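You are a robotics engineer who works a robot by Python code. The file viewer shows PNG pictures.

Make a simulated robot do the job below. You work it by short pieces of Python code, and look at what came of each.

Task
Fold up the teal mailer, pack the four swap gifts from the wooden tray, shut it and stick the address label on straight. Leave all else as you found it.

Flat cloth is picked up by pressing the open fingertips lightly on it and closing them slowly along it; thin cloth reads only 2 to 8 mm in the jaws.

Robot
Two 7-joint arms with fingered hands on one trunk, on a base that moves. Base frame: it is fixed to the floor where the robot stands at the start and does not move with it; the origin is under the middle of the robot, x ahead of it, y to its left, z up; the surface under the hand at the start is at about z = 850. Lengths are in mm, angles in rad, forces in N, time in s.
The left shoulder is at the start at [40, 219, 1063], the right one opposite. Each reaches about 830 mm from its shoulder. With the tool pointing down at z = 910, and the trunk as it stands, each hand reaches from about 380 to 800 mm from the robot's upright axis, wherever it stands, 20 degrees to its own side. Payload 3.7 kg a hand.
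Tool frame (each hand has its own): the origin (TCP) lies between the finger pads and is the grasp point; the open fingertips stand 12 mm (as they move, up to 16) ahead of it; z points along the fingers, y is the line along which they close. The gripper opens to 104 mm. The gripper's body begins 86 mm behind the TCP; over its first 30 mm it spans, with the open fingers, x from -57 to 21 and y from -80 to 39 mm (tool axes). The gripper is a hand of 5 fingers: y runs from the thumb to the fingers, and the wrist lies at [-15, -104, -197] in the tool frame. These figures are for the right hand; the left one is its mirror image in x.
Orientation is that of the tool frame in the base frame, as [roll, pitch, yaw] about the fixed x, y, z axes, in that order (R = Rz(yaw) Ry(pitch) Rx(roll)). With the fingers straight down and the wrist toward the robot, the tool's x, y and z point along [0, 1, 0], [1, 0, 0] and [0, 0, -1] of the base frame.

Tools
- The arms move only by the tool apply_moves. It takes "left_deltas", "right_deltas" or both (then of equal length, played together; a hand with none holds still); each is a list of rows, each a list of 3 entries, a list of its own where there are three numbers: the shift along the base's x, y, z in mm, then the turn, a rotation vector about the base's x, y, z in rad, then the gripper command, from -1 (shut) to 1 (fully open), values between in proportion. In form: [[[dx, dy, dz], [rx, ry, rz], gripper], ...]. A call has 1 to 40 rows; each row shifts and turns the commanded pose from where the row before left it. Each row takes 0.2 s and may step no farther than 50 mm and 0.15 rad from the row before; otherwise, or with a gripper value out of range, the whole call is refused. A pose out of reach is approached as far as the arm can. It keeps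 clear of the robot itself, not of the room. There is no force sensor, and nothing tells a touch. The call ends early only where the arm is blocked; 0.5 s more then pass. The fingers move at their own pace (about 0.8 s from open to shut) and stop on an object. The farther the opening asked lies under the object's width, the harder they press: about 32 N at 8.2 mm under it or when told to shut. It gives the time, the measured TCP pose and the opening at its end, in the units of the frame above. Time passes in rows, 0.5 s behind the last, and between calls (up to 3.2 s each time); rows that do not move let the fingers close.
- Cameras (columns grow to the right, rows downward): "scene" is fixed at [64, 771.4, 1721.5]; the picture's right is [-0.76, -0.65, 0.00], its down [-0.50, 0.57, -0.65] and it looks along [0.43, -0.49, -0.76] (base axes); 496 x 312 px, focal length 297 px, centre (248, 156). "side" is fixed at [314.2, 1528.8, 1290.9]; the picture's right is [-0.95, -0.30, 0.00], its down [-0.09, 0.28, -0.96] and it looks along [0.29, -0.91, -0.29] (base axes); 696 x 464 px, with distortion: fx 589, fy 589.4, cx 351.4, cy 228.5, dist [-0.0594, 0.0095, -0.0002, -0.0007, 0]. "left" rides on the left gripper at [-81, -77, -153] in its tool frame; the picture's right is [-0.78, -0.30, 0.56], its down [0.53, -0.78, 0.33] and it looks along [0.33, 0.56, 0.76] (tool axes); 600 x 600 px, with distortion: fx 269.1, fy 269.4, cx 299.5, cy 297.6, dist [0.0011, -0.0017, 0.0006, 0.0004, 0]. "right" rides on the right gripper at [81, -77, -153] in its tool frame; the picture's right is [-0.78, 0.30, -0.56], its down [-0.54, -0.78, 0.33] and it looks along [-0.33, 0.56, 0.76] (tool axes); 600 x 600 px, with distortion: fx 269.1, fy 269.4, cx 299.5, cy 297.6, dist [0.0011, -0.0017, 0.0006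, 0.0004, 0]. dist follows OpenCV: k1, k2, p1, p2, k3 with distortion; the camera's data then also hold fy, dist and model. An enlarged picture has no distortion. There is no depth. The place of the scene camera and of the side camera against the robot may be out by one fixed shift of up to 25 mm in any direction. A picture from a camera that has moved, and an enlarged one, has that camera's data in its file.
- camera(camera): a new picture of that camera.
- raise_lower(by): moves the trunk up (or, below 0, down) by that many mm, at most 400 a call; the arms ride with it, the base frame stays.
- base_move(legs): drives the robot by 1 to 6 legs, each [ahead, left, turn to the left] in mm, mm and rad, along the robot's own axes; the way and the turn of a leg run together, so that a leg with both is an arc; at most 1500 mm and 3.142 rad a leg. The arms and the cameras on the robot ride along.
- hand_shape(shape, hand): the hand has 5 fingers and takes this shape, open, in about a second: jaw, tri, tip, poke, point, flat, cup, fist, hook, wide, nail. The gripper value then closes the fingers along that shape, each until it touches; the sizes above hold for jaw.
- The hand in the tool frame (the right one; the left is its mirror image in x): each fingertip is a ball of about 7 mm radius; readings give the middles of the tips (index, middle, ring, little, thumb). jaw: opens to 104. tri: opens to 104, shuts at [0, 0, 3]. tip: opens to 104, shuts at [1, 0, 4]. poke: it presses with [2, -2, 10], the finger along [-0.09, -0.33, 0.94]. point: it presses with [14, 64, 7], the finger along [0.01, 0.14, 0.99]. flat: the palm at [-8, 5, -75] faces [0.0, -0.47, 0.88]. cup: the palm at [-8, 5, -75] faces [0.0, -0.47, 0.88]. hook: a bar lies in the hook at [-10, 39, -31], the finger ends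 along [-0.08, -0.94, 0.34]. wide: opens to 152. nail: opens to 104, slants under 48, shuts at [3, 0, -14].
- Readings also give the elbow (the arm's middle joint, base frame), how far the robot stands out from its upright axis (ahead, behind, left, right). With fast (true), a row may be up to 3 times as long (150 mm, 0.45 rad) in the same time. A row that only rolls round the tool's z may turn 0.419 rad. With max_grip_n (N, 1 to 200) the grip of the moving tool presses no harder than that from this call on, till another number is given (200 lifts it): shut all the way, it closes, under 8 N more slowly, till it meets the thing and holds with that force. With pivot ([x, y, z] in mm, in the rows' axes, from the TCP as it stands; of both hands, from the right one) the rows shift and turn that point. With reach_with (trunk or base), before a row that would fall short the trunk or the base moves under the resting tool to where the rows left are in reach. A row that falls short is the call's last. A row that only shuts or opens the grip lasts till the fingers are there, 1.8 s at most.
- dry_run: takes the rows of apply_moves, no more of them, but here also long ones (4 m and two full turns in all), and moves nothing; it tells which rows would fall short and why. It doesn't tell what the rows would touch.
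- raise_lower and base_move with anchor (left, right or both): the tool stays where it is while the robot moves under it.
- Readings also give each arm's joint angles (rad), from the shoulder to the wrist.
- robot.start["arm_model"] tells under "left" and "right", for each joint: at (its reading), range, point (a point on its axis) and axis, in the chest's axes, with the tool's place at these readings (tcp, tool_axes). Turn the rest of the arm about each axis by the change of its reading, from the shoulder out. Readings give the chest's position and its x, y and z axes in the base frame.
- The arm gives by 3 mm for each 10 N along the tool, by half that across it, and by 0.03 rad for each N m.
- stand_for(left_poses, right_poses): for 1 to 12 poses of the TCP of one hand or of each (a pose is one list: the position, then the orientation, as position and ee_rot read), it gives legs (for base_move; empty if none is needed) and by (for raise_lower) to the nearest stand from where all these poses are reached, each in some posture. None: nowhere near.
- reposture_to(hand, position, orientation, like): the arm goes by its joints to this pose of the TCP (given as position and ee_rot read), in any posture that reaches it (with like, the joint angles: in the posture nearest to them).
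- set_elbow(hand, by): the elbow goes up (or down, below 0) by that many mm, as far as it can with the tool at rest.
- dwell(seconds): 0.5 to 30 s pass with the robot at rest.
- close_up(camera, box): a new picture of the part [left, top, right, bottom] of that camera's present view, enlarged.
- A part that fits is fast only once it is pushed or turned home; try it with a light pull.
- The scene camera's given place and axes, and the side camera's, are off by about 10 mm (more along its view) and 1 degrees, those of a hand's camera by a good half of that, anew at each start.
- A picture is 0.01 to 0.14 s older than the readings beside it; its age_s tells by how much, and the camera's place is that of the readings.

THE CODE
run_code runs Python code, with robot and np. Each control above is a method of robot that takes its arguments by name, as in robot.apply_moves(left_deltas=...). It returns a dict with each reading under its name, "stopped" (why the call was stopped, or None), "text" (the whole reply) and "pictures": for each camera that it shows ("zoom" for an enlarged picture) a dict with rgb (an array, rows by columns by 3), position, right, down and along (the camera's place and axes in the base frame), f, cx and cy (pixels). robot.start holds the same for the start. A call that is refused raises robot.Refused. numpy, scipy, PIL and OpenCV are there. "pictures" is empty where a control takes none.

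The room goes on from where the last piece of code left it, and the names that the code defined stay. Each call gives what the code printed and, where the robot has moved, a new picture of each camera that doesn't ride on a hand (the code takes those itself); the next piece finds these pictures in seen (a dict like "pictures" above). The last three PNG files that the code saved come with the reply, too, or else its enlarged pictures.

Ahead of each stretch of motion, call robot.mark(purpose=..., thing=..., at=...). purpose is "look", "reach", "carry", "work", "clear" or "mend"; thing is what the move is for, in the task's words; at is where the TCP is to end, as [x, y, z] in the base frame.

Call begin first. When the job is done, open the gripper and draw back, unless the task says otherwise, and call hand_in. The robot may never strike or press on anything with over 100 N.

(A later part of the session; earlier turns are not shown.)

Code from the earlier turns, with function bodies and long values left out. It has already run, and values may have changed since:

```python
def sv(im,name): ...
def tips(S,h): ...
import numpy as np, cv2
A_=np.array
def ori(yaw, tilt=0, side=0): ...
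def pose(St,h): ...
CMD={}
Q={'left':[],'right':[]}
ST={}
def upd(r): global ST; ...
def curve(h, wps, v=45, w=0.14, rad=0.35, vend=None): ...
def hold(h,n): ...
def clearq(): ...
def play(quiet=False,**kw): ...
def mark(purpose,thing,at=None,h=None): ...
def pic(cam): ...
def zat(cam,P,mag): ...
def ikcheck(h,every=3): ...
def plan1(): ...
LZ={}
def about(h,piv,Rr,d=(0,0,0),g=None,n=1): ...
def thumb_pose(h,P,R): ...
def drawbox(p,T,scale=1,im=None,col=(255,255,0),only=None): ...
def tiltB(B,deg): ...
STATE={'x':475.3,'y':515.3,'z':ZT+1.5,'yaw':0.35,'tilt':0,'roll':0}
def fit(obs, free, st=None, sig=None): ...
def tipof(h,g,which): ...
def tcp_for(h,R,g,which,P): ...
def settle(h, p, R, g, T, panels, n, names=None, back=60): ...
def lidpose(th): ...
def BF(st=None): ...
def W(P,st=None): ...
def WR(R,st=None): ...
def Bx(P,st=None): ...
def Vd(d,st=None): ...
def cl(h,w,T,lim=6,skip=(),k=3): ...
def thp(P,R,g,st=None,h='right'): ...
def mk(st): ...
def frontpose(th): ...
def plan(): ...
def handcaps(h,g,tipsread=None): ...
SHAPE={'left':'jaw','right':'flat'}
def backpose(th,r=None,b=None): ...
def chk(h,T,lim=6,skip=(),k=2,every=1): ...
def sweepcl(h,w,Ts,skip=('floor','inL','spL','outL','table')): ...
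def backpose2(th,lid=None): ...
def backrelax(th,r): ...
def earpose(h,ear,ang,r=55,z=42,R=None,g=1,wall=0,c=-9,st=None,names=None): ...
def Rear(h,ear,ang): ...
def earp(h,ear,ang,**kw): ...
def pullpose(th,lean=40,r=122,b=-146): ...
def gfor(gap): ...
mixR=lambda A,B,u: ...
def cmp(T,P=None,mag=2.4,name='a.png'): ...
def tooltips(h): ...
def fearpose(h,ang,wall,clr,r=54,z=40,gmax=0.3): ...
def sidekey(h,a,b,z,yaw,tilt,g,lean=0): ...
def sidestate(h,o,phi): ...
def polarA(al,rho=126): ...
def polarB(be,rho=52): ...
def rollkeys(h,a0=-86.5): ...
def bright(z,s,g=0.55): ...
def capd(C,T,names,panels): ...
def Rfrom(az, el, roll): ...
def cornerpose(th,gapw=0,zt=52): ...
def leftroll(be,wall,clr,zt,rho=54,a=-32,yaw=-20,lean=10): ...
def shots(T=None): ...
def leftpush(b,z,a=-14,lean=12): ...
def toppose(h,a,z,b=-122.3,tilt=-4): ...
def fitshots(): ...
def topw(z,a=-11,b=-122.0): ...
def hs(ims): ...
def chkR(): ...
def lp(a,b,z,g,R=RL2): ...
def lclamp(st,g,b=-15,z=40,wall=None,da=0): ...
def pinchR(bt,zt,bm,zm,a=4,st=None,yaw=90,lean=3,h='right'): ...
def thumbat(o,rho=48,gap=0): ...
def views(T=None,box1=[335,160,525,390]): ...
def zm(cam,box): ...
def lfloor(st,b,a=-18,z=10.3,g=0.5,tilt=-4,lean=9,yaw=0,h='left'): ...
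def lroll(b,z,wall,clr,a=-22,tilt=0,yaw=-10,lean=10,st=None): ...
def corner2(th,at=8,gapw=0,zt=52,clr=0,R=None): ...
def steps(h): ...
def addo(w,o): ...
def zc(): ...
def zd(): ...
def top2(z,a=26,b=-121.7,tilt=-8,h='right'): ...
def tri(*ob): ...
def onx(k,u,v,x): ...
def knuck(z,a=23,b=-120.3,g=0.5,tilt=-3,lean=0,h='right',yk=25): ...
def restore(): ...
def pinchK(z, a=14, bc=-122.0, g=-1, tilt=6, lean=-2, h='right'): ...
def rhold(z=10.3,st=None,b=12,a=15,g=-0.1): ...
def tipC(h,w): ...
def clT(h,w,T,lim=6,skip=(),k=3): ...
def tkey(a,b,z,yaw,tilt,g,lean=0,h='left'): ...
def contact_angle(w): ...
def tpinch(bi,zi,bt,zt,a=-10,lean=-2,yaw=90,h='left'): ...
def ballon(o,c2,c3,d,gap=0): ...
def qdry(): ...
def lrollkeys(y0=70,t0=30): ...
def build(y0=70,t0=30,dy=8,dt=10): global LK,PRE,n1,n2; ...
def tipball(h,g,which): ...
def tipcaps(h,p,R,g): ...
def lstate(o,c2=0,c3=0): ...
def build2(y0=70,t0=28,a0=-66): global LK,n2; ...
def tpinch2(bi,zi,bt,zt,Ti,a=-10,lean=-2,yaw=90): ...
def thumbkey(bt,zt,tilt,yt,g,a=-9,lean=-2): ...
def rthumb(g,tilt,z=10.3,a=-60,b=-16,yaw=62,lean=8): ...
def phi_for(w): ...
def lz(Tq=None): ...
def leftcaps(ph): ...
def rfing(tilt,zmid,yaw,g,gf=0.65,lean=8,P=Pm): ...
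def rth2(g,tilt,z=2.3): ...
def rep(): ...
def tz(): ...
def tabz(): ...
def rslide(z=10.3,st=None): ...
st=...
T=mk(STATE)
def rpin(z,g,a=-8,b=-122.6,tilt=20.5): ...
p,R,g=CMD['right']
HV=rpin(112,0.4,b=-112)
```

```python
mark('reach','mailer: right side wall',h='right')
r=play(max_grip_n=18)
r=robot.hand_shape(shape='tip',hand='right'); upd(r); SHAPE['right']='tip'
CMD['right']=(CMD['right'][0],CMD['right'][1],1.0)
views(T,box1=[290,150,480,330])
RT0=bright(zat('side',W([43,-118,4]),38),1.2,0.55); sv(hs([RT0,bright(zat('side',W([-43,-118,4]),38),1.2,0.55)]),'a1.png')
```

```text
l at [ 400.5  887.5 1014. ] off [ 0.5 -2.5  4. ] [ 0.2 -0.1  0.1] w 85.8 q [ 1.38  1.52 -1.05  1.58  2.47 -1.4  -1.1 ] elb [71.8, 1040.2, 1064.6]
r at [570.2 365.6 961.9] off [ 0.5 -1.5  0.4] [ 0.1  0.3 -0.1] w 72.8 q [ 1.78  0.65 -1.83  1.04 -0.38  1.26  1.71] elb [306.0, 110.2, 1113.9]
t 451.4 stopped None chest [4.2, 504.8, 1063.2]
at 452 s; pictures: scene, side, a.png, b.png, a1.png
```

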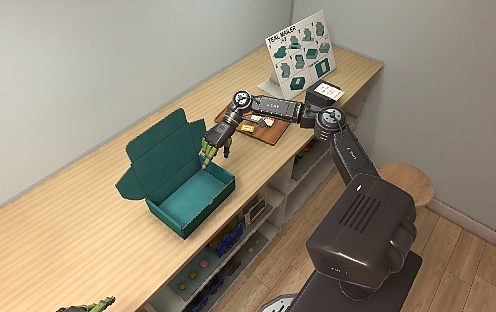

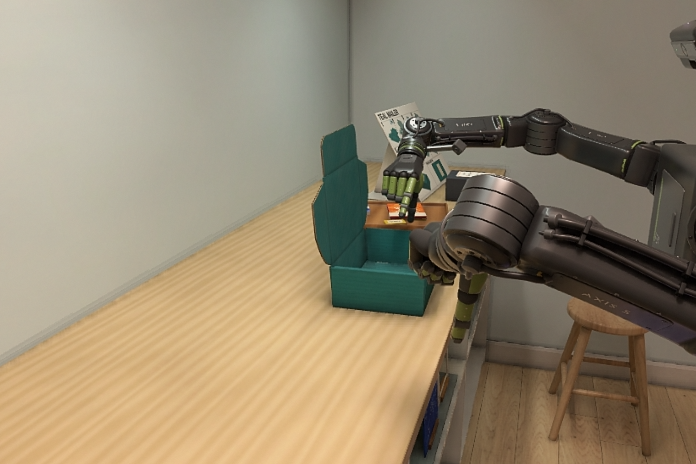

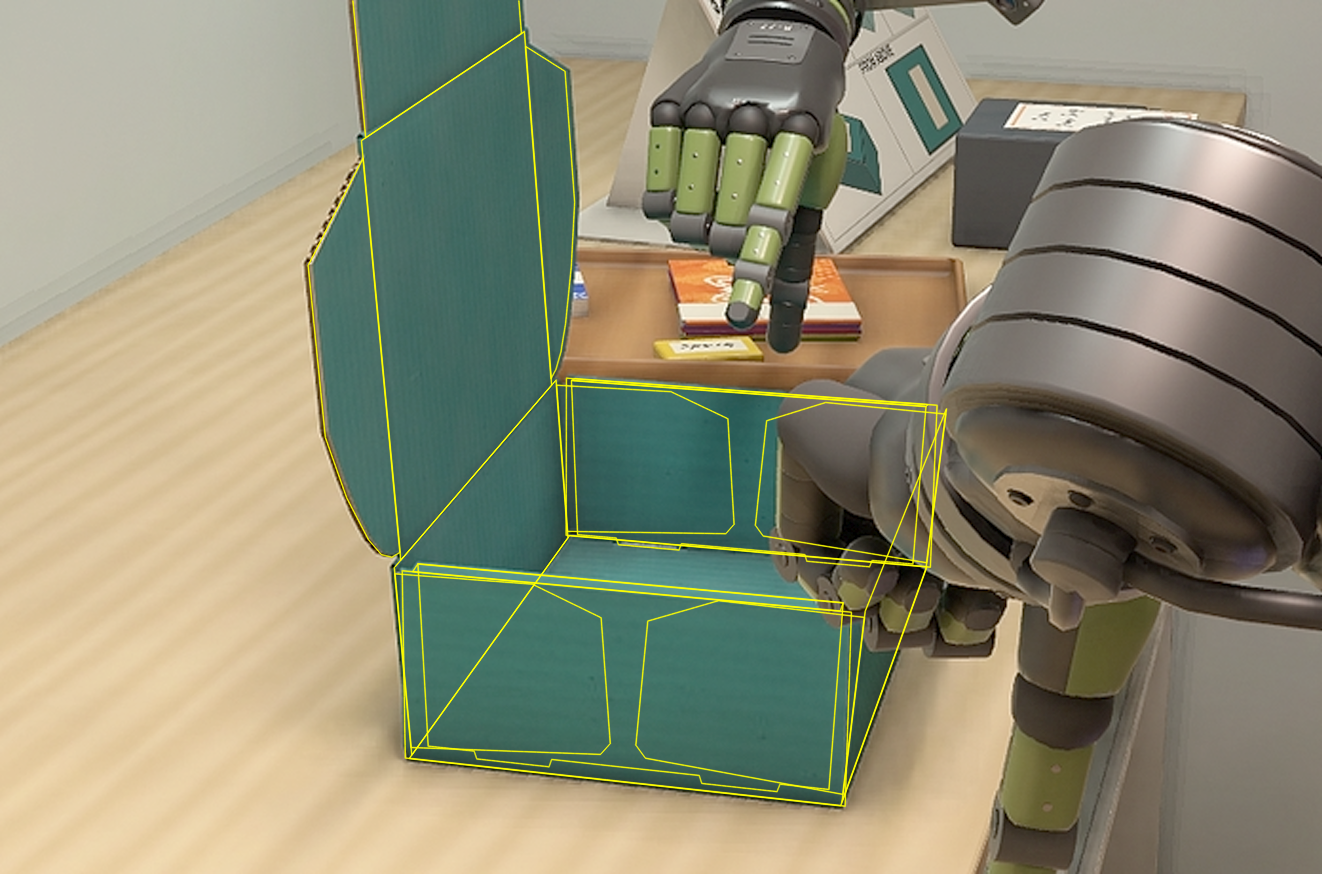

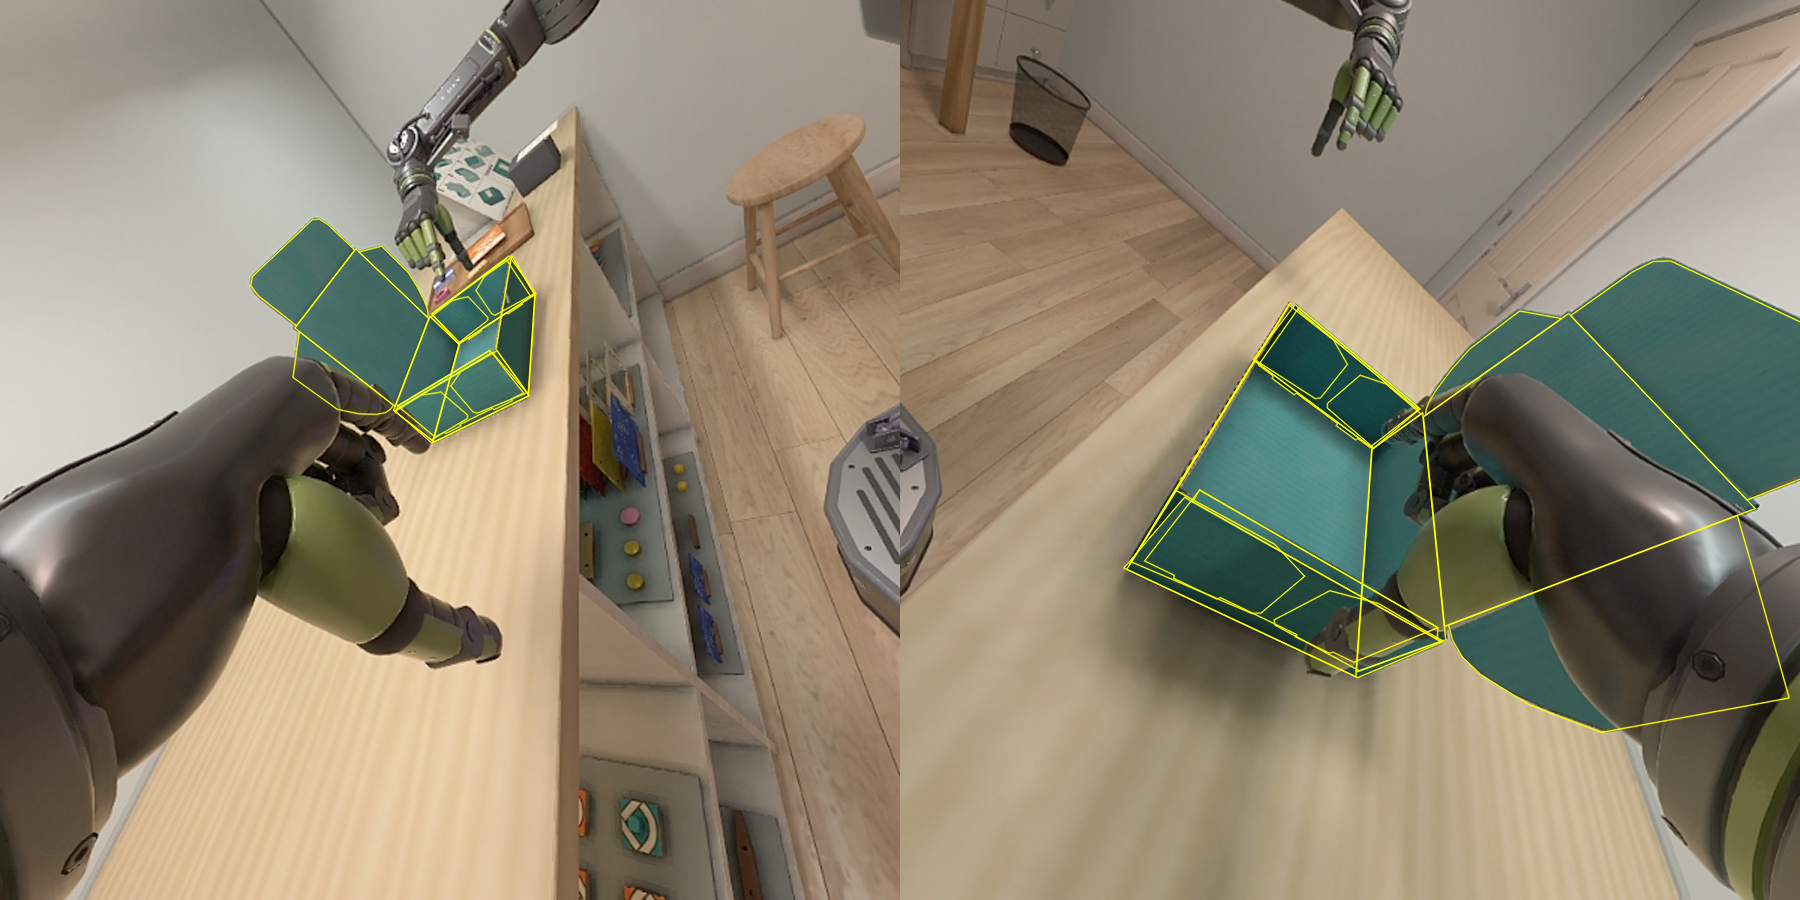

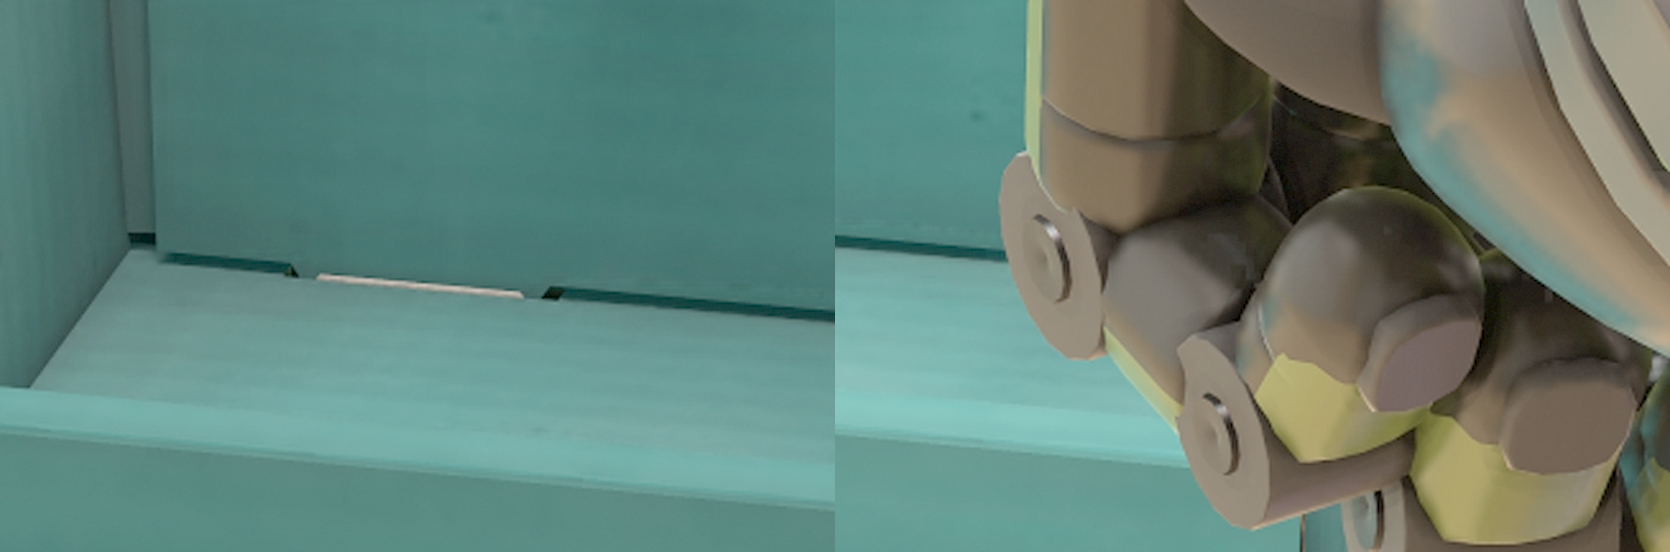

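```python
clearq()
Q['right']+=[rpin(92,0.5,b=-120),rpin(72,0.05),rpin(58,-0.3),rpin(53.5,-0.55),rpin(53.5,-1)]
for w in Q['right']: print(clT('right',w,T,8))
for z in (47,41,35,29.5,24.5): Q['right'].append(rpin(z,-1))
hold('right',1)
print(steps('right'),qdry())
mark('work','mailer: press the right side wall home',h='right')
r=play(max_grip_n=20)
print(ST['right_fingertips'],Bx(tips(ST,'right'))[[0,4]].round(1).tolist(),Bx(pose(ST,'right')[0]).round(1))
RT1=bright(zat('side',W([43,-118,4]),38),1.2,0.55); sv(hs([RT0,RT1]),'a1.png')
sv(bright(zm('side',[340,200,440,290]),1.5,0.6),'a2.png')
```

```text
[]
[]
[(2.5, 'midK', 'spR'), (2.8, 'midKD', 'spR'), (3.7, 'midK', 'outR')]
[(-0.9, 'midK', 'spR'), (-0.5, 'midKD', 'spR'), (-0.1, 'midK', 'outR')]
[(-5.7, 'thumb', 'outR'), (-4.8, 'index', 'inR'), (-3.4, 'indexD', 'inR')]
(np.float64(21.54065922853801), np.float64(3.962193919507734e-17)) every row is in reach
l at [ 396.9  887.3 1014.8] off [-3.1 -2.7  4.8] [ 0.1 -0.4 -0. ] w 85.8 q [ 1.38  1.52 -1.05  1.58  2.47 -1.4  -1.11] elb [71.0, 1041.1, 1065.6]
r at [570.9 352.4 899.3] off [ 0.7 -4.1 25.3] [ 1.  -0.9 -0.2] w 8.0 q [ 1.65  0.68 -1.81  1.02 -0.38  1.21  1.58] elb [307.4, 104.0, 1079.8]
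t 456.6 stopped None chest [-0.3, 505.4, 1062.9]
[[1.2, 12.5, 3.7], [-8.5, -0.4, -55.9], [-24.6, -6.6, -64.9], [-37.0, -5.9, -70.4], [-0.2, -7.3, 0.8]] [[-8.5, -113.7, 50.9], [-7.2, -133.2, 46.4]] [  -7.5 -126.7   49.8]
at 457 s; pictures: scene, side, a1.png, a2.png
```

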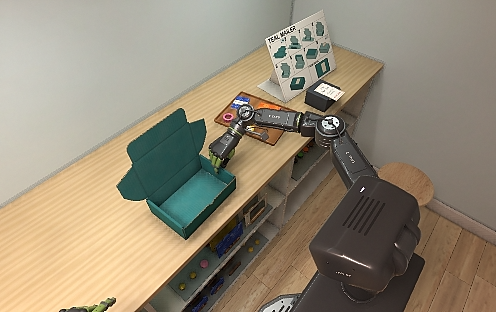

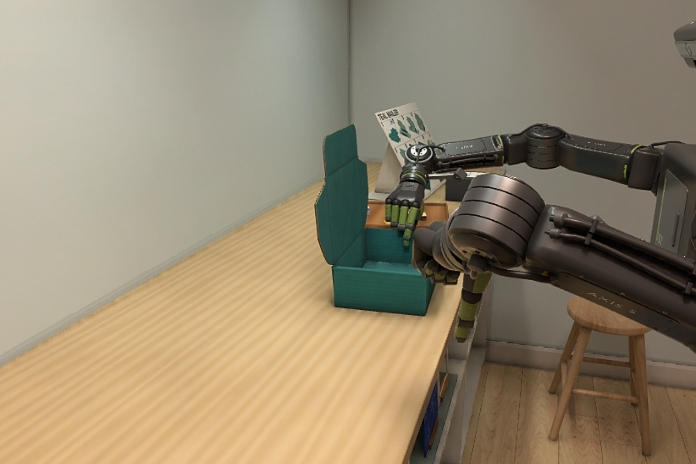

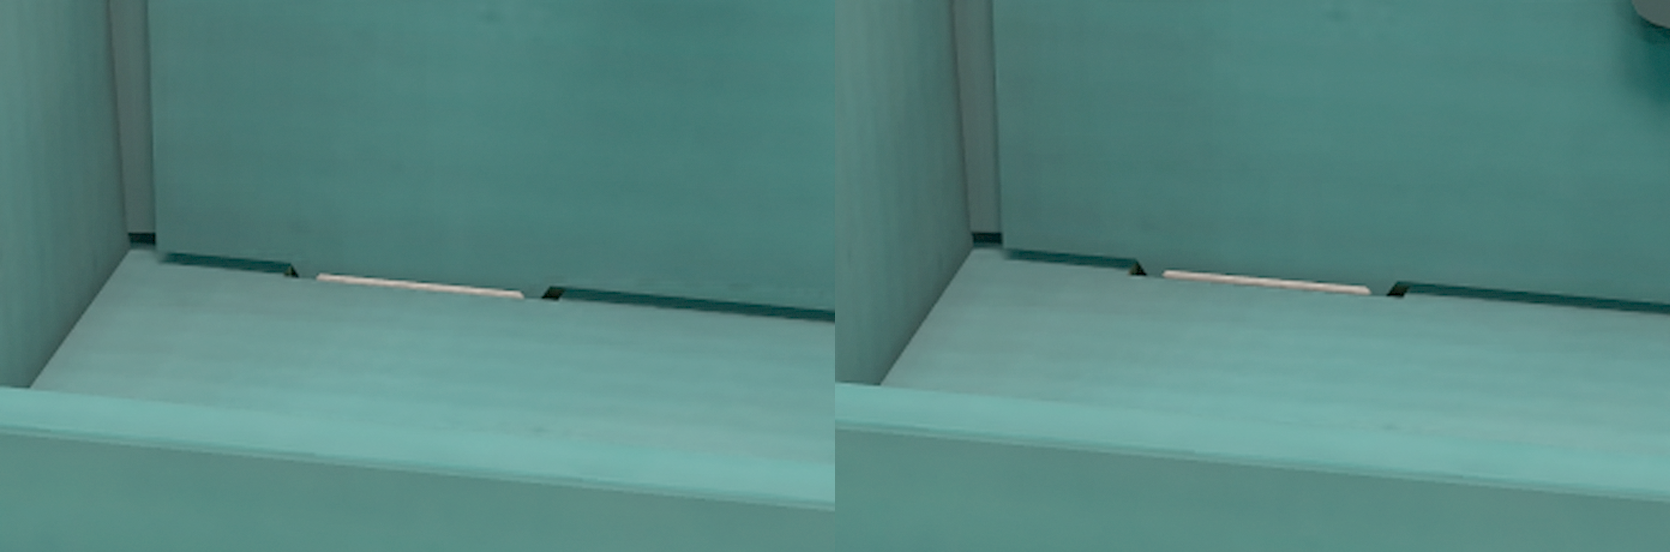

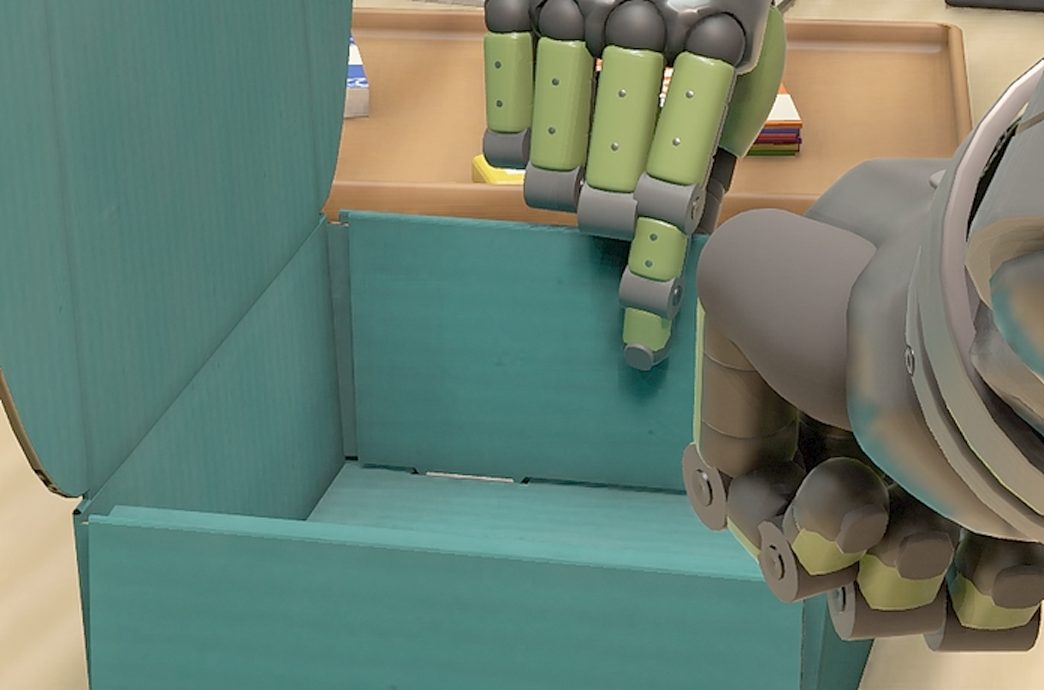

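```python
ims=[bright(zat('right',W([43,118,4]),20),1.5,0.45),bright(zat('right',W([-43,118,4]),20),1.5,0.45)]
sv(hs(ims),'a1.png')
ims=[bright(zat('right',W([0,-122,75]),5),1.5,0.45),bright(zat('right',W([-78,-122,75]),10),1.5,0.5)]
sv(hs(ims),'a2.png')
ims=[bright(zat('left',W([43,-118,4]),25),1.5,0.45),bright(zat('left',W([-43,-118,4]),25),1.5,0.45)]
sv(hs(ims),'a3.png')
print(Bx(pic('right')['position']),Bx(pic('left')['position']))
```

```text
[-105.14 -258.59  160.06] [-278.17  506.78  269.58]
at 457 s; pictures: a1.png, a2.png, a3.png
```

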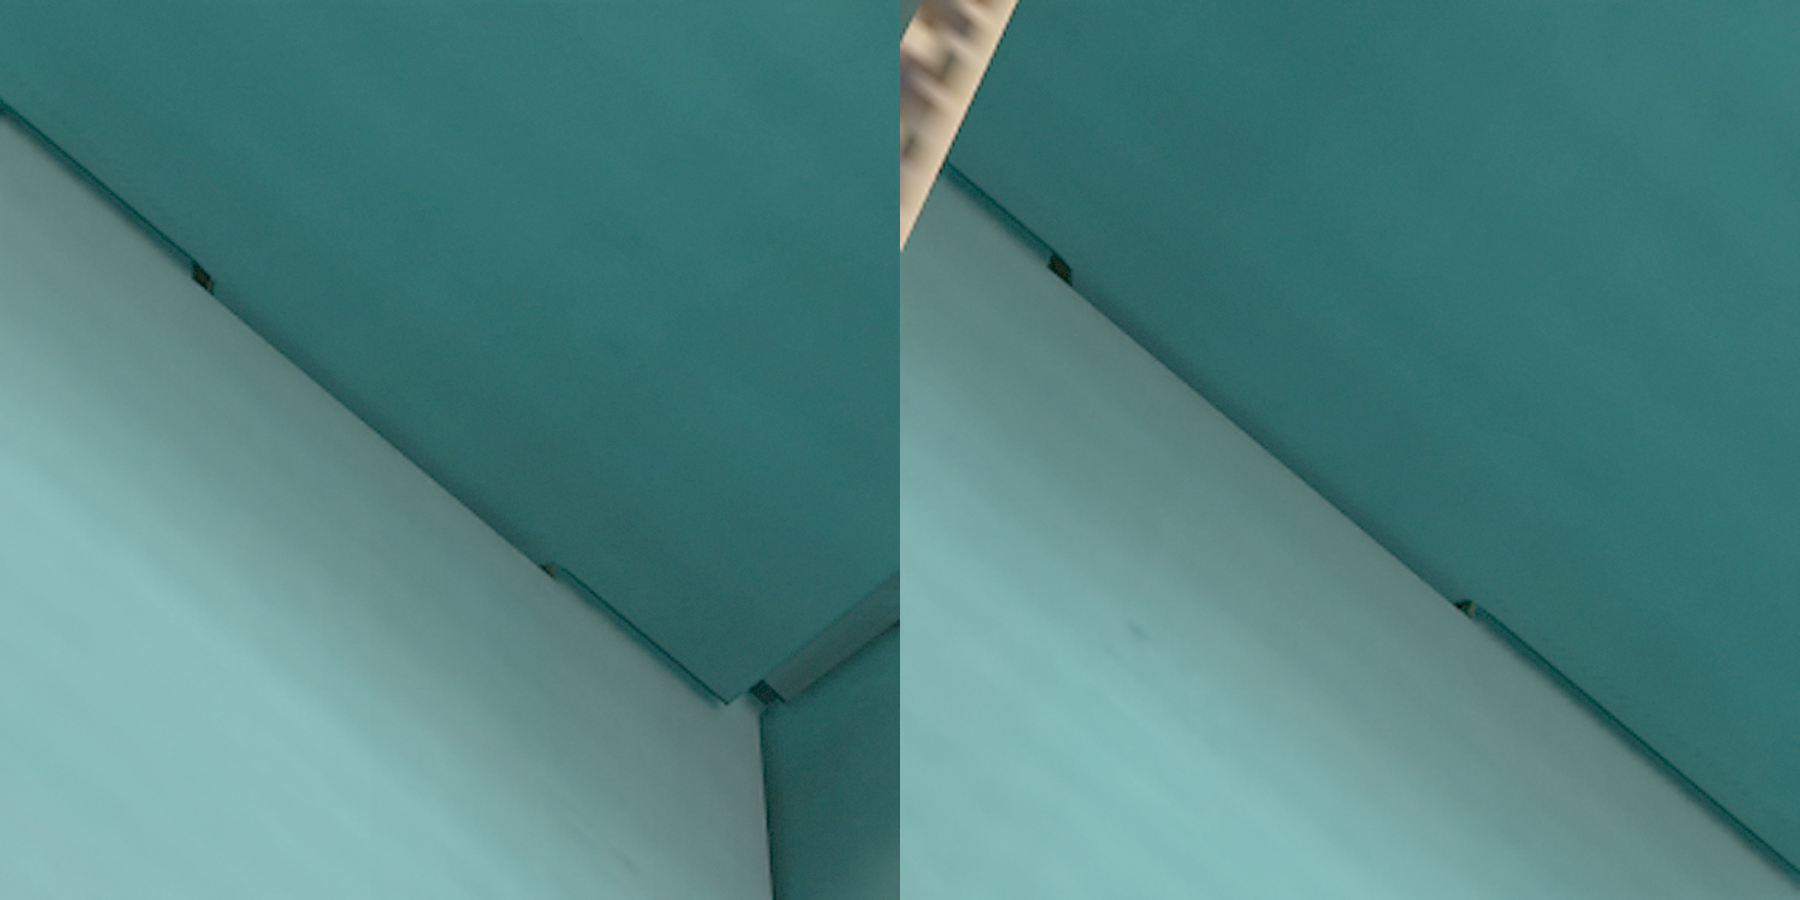

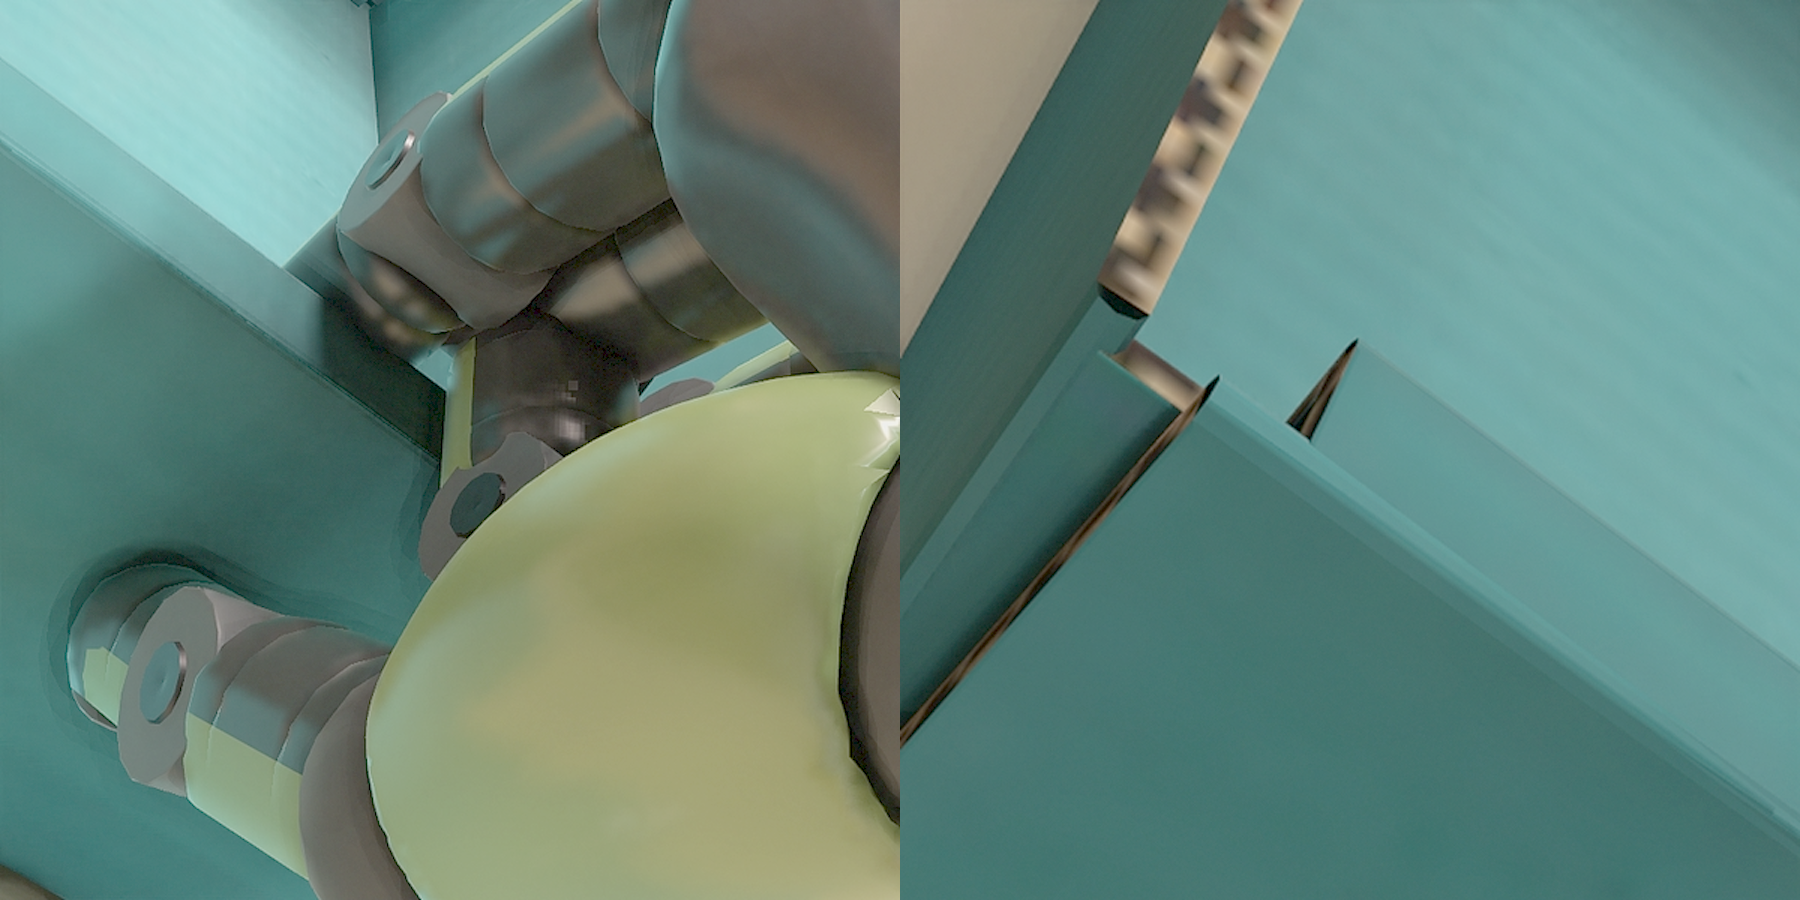

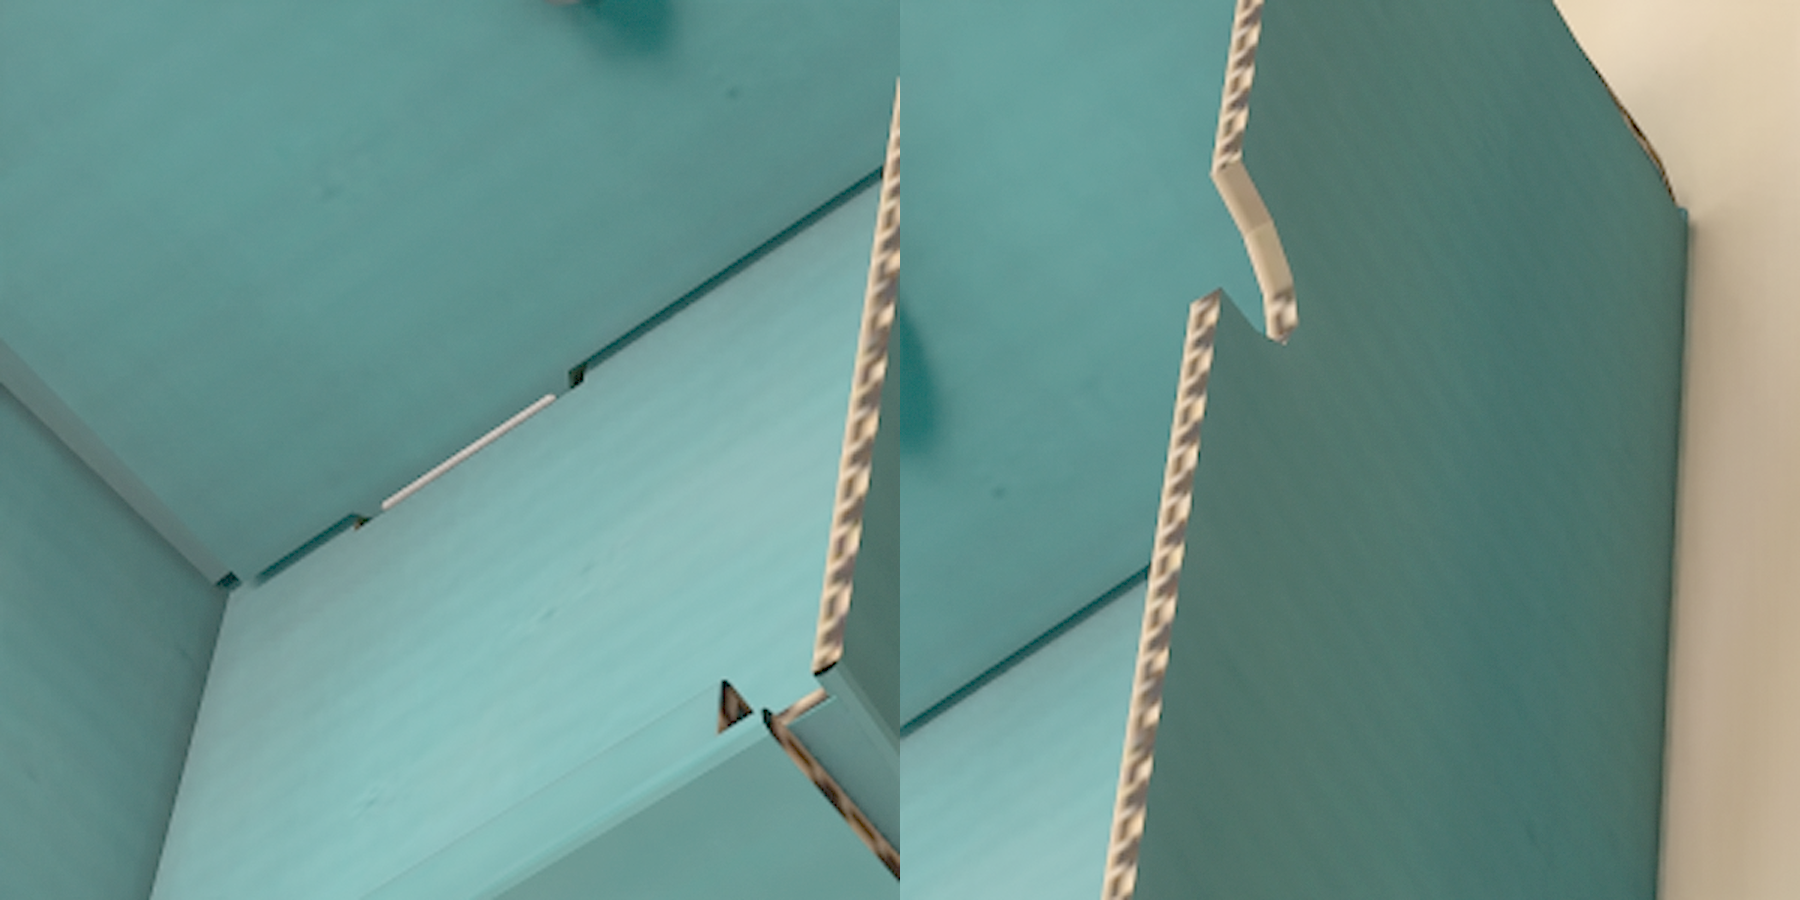

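```python
z=zat('right',W([0,-122,75]),5); LZ['k']=(z,1.5); pT,RT=pose(ST,'right')
for nm,u,v,x in [('DIP disc',478,505,-2),('plate top',476,340,-4),('plate bottom',470,463,-4),('back top',450,345,-8),('back bottom',441,470,-8),('index PIP',391,160,10)]:
    t=onx('k',u,v,x); print(nm,t,Bx(pT+RT@t).round(1))
print(np.degrees(np.arccos(-RT[2,2])))
z2=zat('left',W([0,-122,80]),12); z3=zat('scene',W([0,-122,80]),14); z4=zat('side',W([0,-122,80]),14)
sv(hs([bright(z2,1.4,0.6),bright(z3,2,0.7)]),'a1.png'); sv(bright(z4,1.6,0.6),'a2.png')
```

```text
DIP disc [ -2.    0.5 -35.5] [  -7.3 -139.2   83.1]
plate top [ -4.   21.5 -27. ] [  -4.9 -116.6   83. ]
plate bottom [ -4.    7.2 -30.5] [  -5.1 -131.2   81. ]
back top [ -8.   26.7 -17.6] [  -0.5 -108.4   76.3]
back bottom [ -8.   11.3 -21.1] [  -0.6 -124.    73.9]
index PIP [ 10.   33.5 -26.5] [ -18.9 -105.    86.2]
21.636821762074508
at 457 s; pictures: a1.png, a2.png
```

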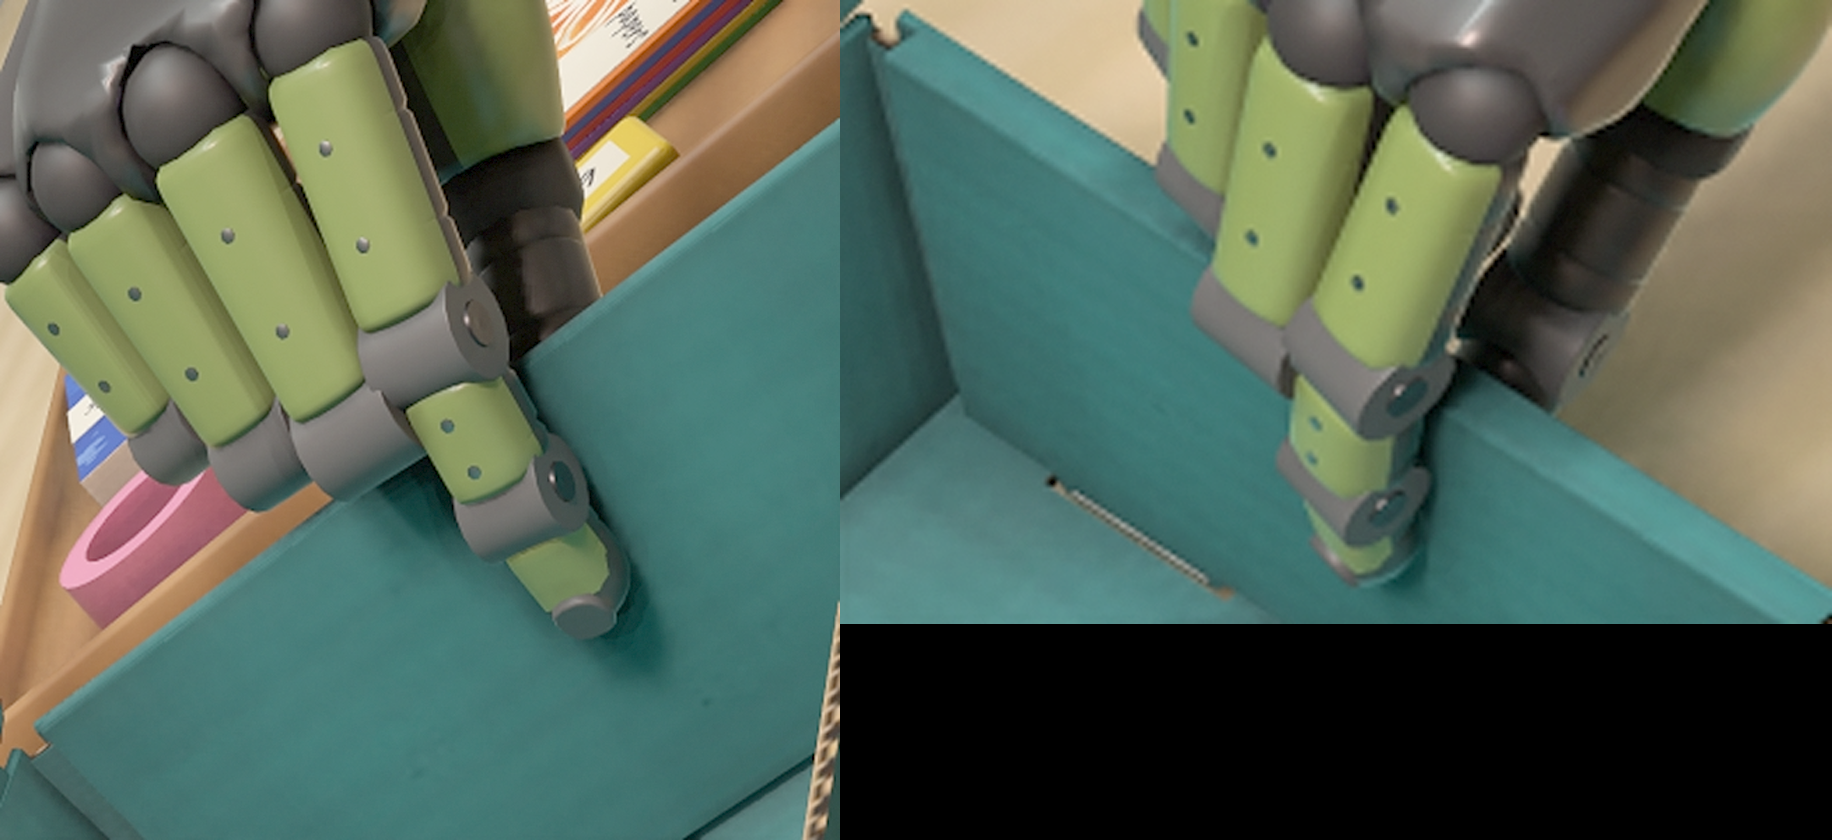

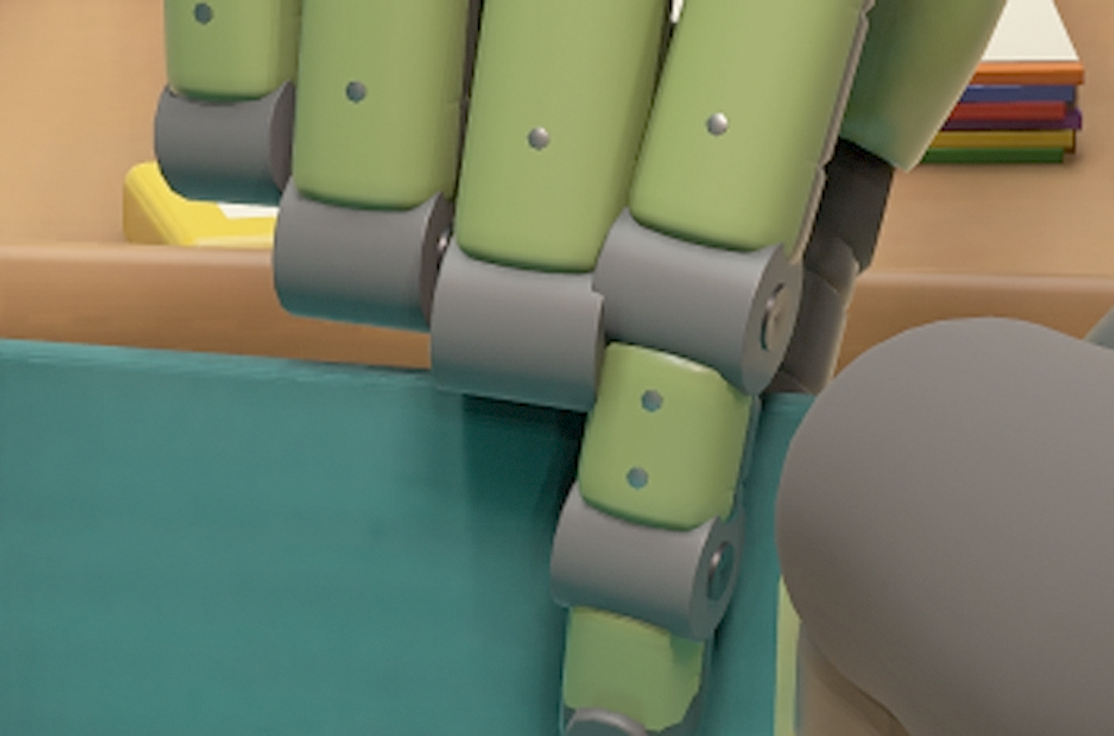

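```python
clearq()
Q['right']+=[rpin(33,-1),rpin(41,-1),rpin(46,-1,b=-123,tilt=18),rpin(47.5,-1,b=-123.6,tilt=14),rpin(46,-1,b=-124.2,tilt=10.5)]
for z in (40,34.5,30,26.5): Q['right'].append(rpin(z,-1,b=-124,tilt=10))
hold('right',1)
print(steps('right'),qdry())
mark('work','mailer: press the right side wall home',h='right')
r=play()
print(ST['right_fingertips'],Bx(tips(ST,'right'))[[0,4]].round(1).tolist(),Bx(pose(ST,'right')[0]).round(1))
RT2=bright(zat('side',W([43,-118,4]),38),1.2,0.55); sv(hs([RT1,RT2]),'a1.png')
sv(bright(zm('side',[340,200,440,290]),1.5,0.6),'a2.png')
```

```text
(np.float64(8.5), np.float64(0.0698131700797732)) every row is in reach
l at [ 398.8  887.5 1013.5] off [-1.2 -2.5  3.5] [ 0.1 -0.4 -0. ] w 85.8 q [ 1.38  1.52 -1.05  1.58  2.46 -1.4  -1.1 ] elb [71.0, 1041.1, 1065.6]
r at [571.  354.6 899.4] off [ 0.7 -0.5 23.4] [ 1.1 -0.8 -0.3] w 7.7 q [ 1.75  0.64 -1.89  1.07 -0.51  1.18  1.7 ] elb [308.4, 112.8, 1103.2]
t 458.7 stopped None chest [-0.8, 506.6, 1061.2]
[[1.0, 11.1, 3.3], [-9.0, 0.1, -58.4], [-24.5, -5.1, -64.0], [-37.3, -5.3, -71.5], [0.0, -6.9, 1.2]] [[-8.1, -113.0, 48.7], [-7.2, -131.1, 47.4]] [  -7.3 -124.5   49.9]
at 459 s; pictures: scene, side, a1.png, a2.png
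```

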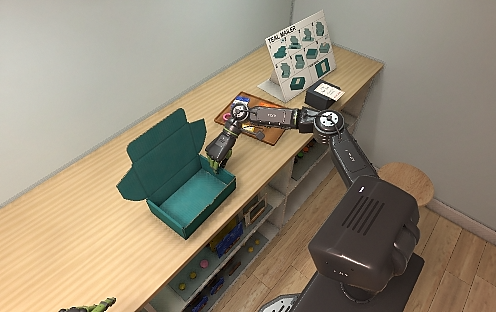

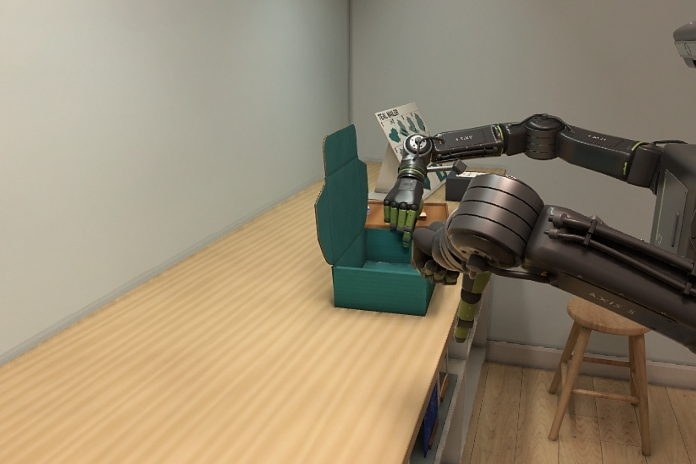

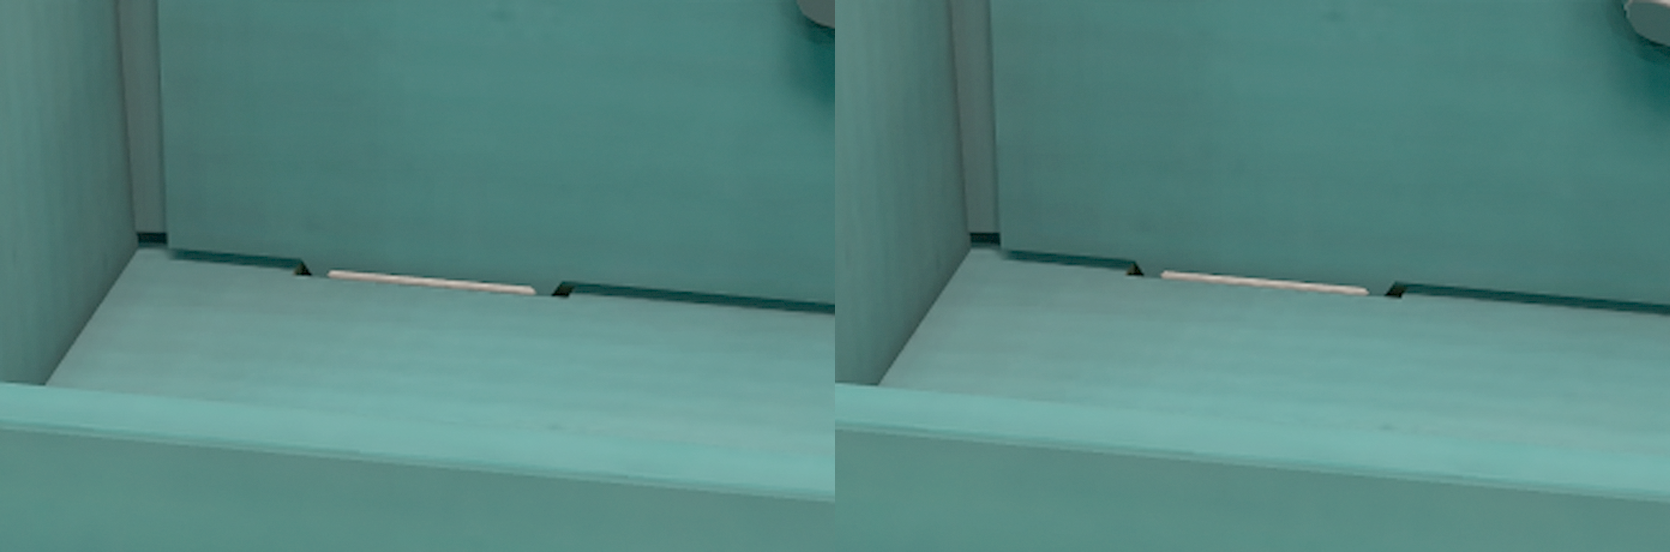

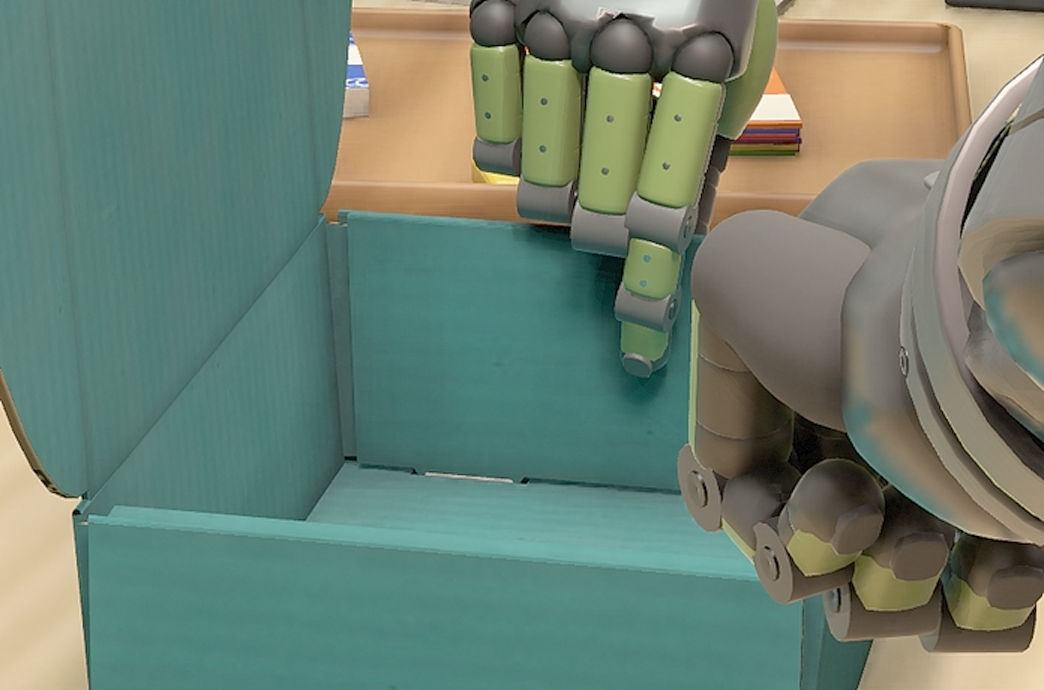

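```python
clearq()
Q['right']+=[rpin(26.5,-1,b=-124,tilt=10),rpin(26,-1,b=-124,tilt=10),rpin(25,-1,b=-124,tilt=10),rpin(24,-1,b=-124,tilt=10)]
hold('right',1)
mark('work','mailer: press the right side wall home',h='right')
r=play(max_grip_n=3)
print(ST['right_fingertips'],Bx(tips(ST,'right'))[[0,4]].round(1).tolist(),Bx(pose(ST,'right')[0]).round(1))
RT3=bright(zat('side',W([43,-118,4]),38),1.2,0.55); sv(hs([RT2,RT3]),'a1.png')
```

```text
l at [ 398.7  887.5 1013.7] off [-1.3 -2.5  3.7] [ 0.1 -0.4 -0. ] w 85.8 q [ 1.38  1.52 -1.05  1.58  2.46 -1.4  -1.1 ] elb [71.0, 1041.1, 1065.6]
r at [570.3 356.7 897.4] off [ 0.   1.6 23.9] [ 1.2 -1.  -0.1] w 8.6 q [ 1.74  0.64 -1.89  1.08 -0.52  1.17  1.7 ] elb [310.2, 110.9, 1100.7]
t 460.2 stopped None chest [-1.0, 506.8, 1061.1]
[[0.8, 9.6, 2.3], [-8.2, -1.4, -60.4], [-24.3, -6.5, -61.6], [-36.0, -7.6, -67.8], [0.1, -11.4, 3.9]] [[-8.6, -112.5, 47.5], [-7.8, -132.8, 41.9]] [  -7.9 -122.4   47.9]
at 460 s; pictures: scene, side, a1.png
```

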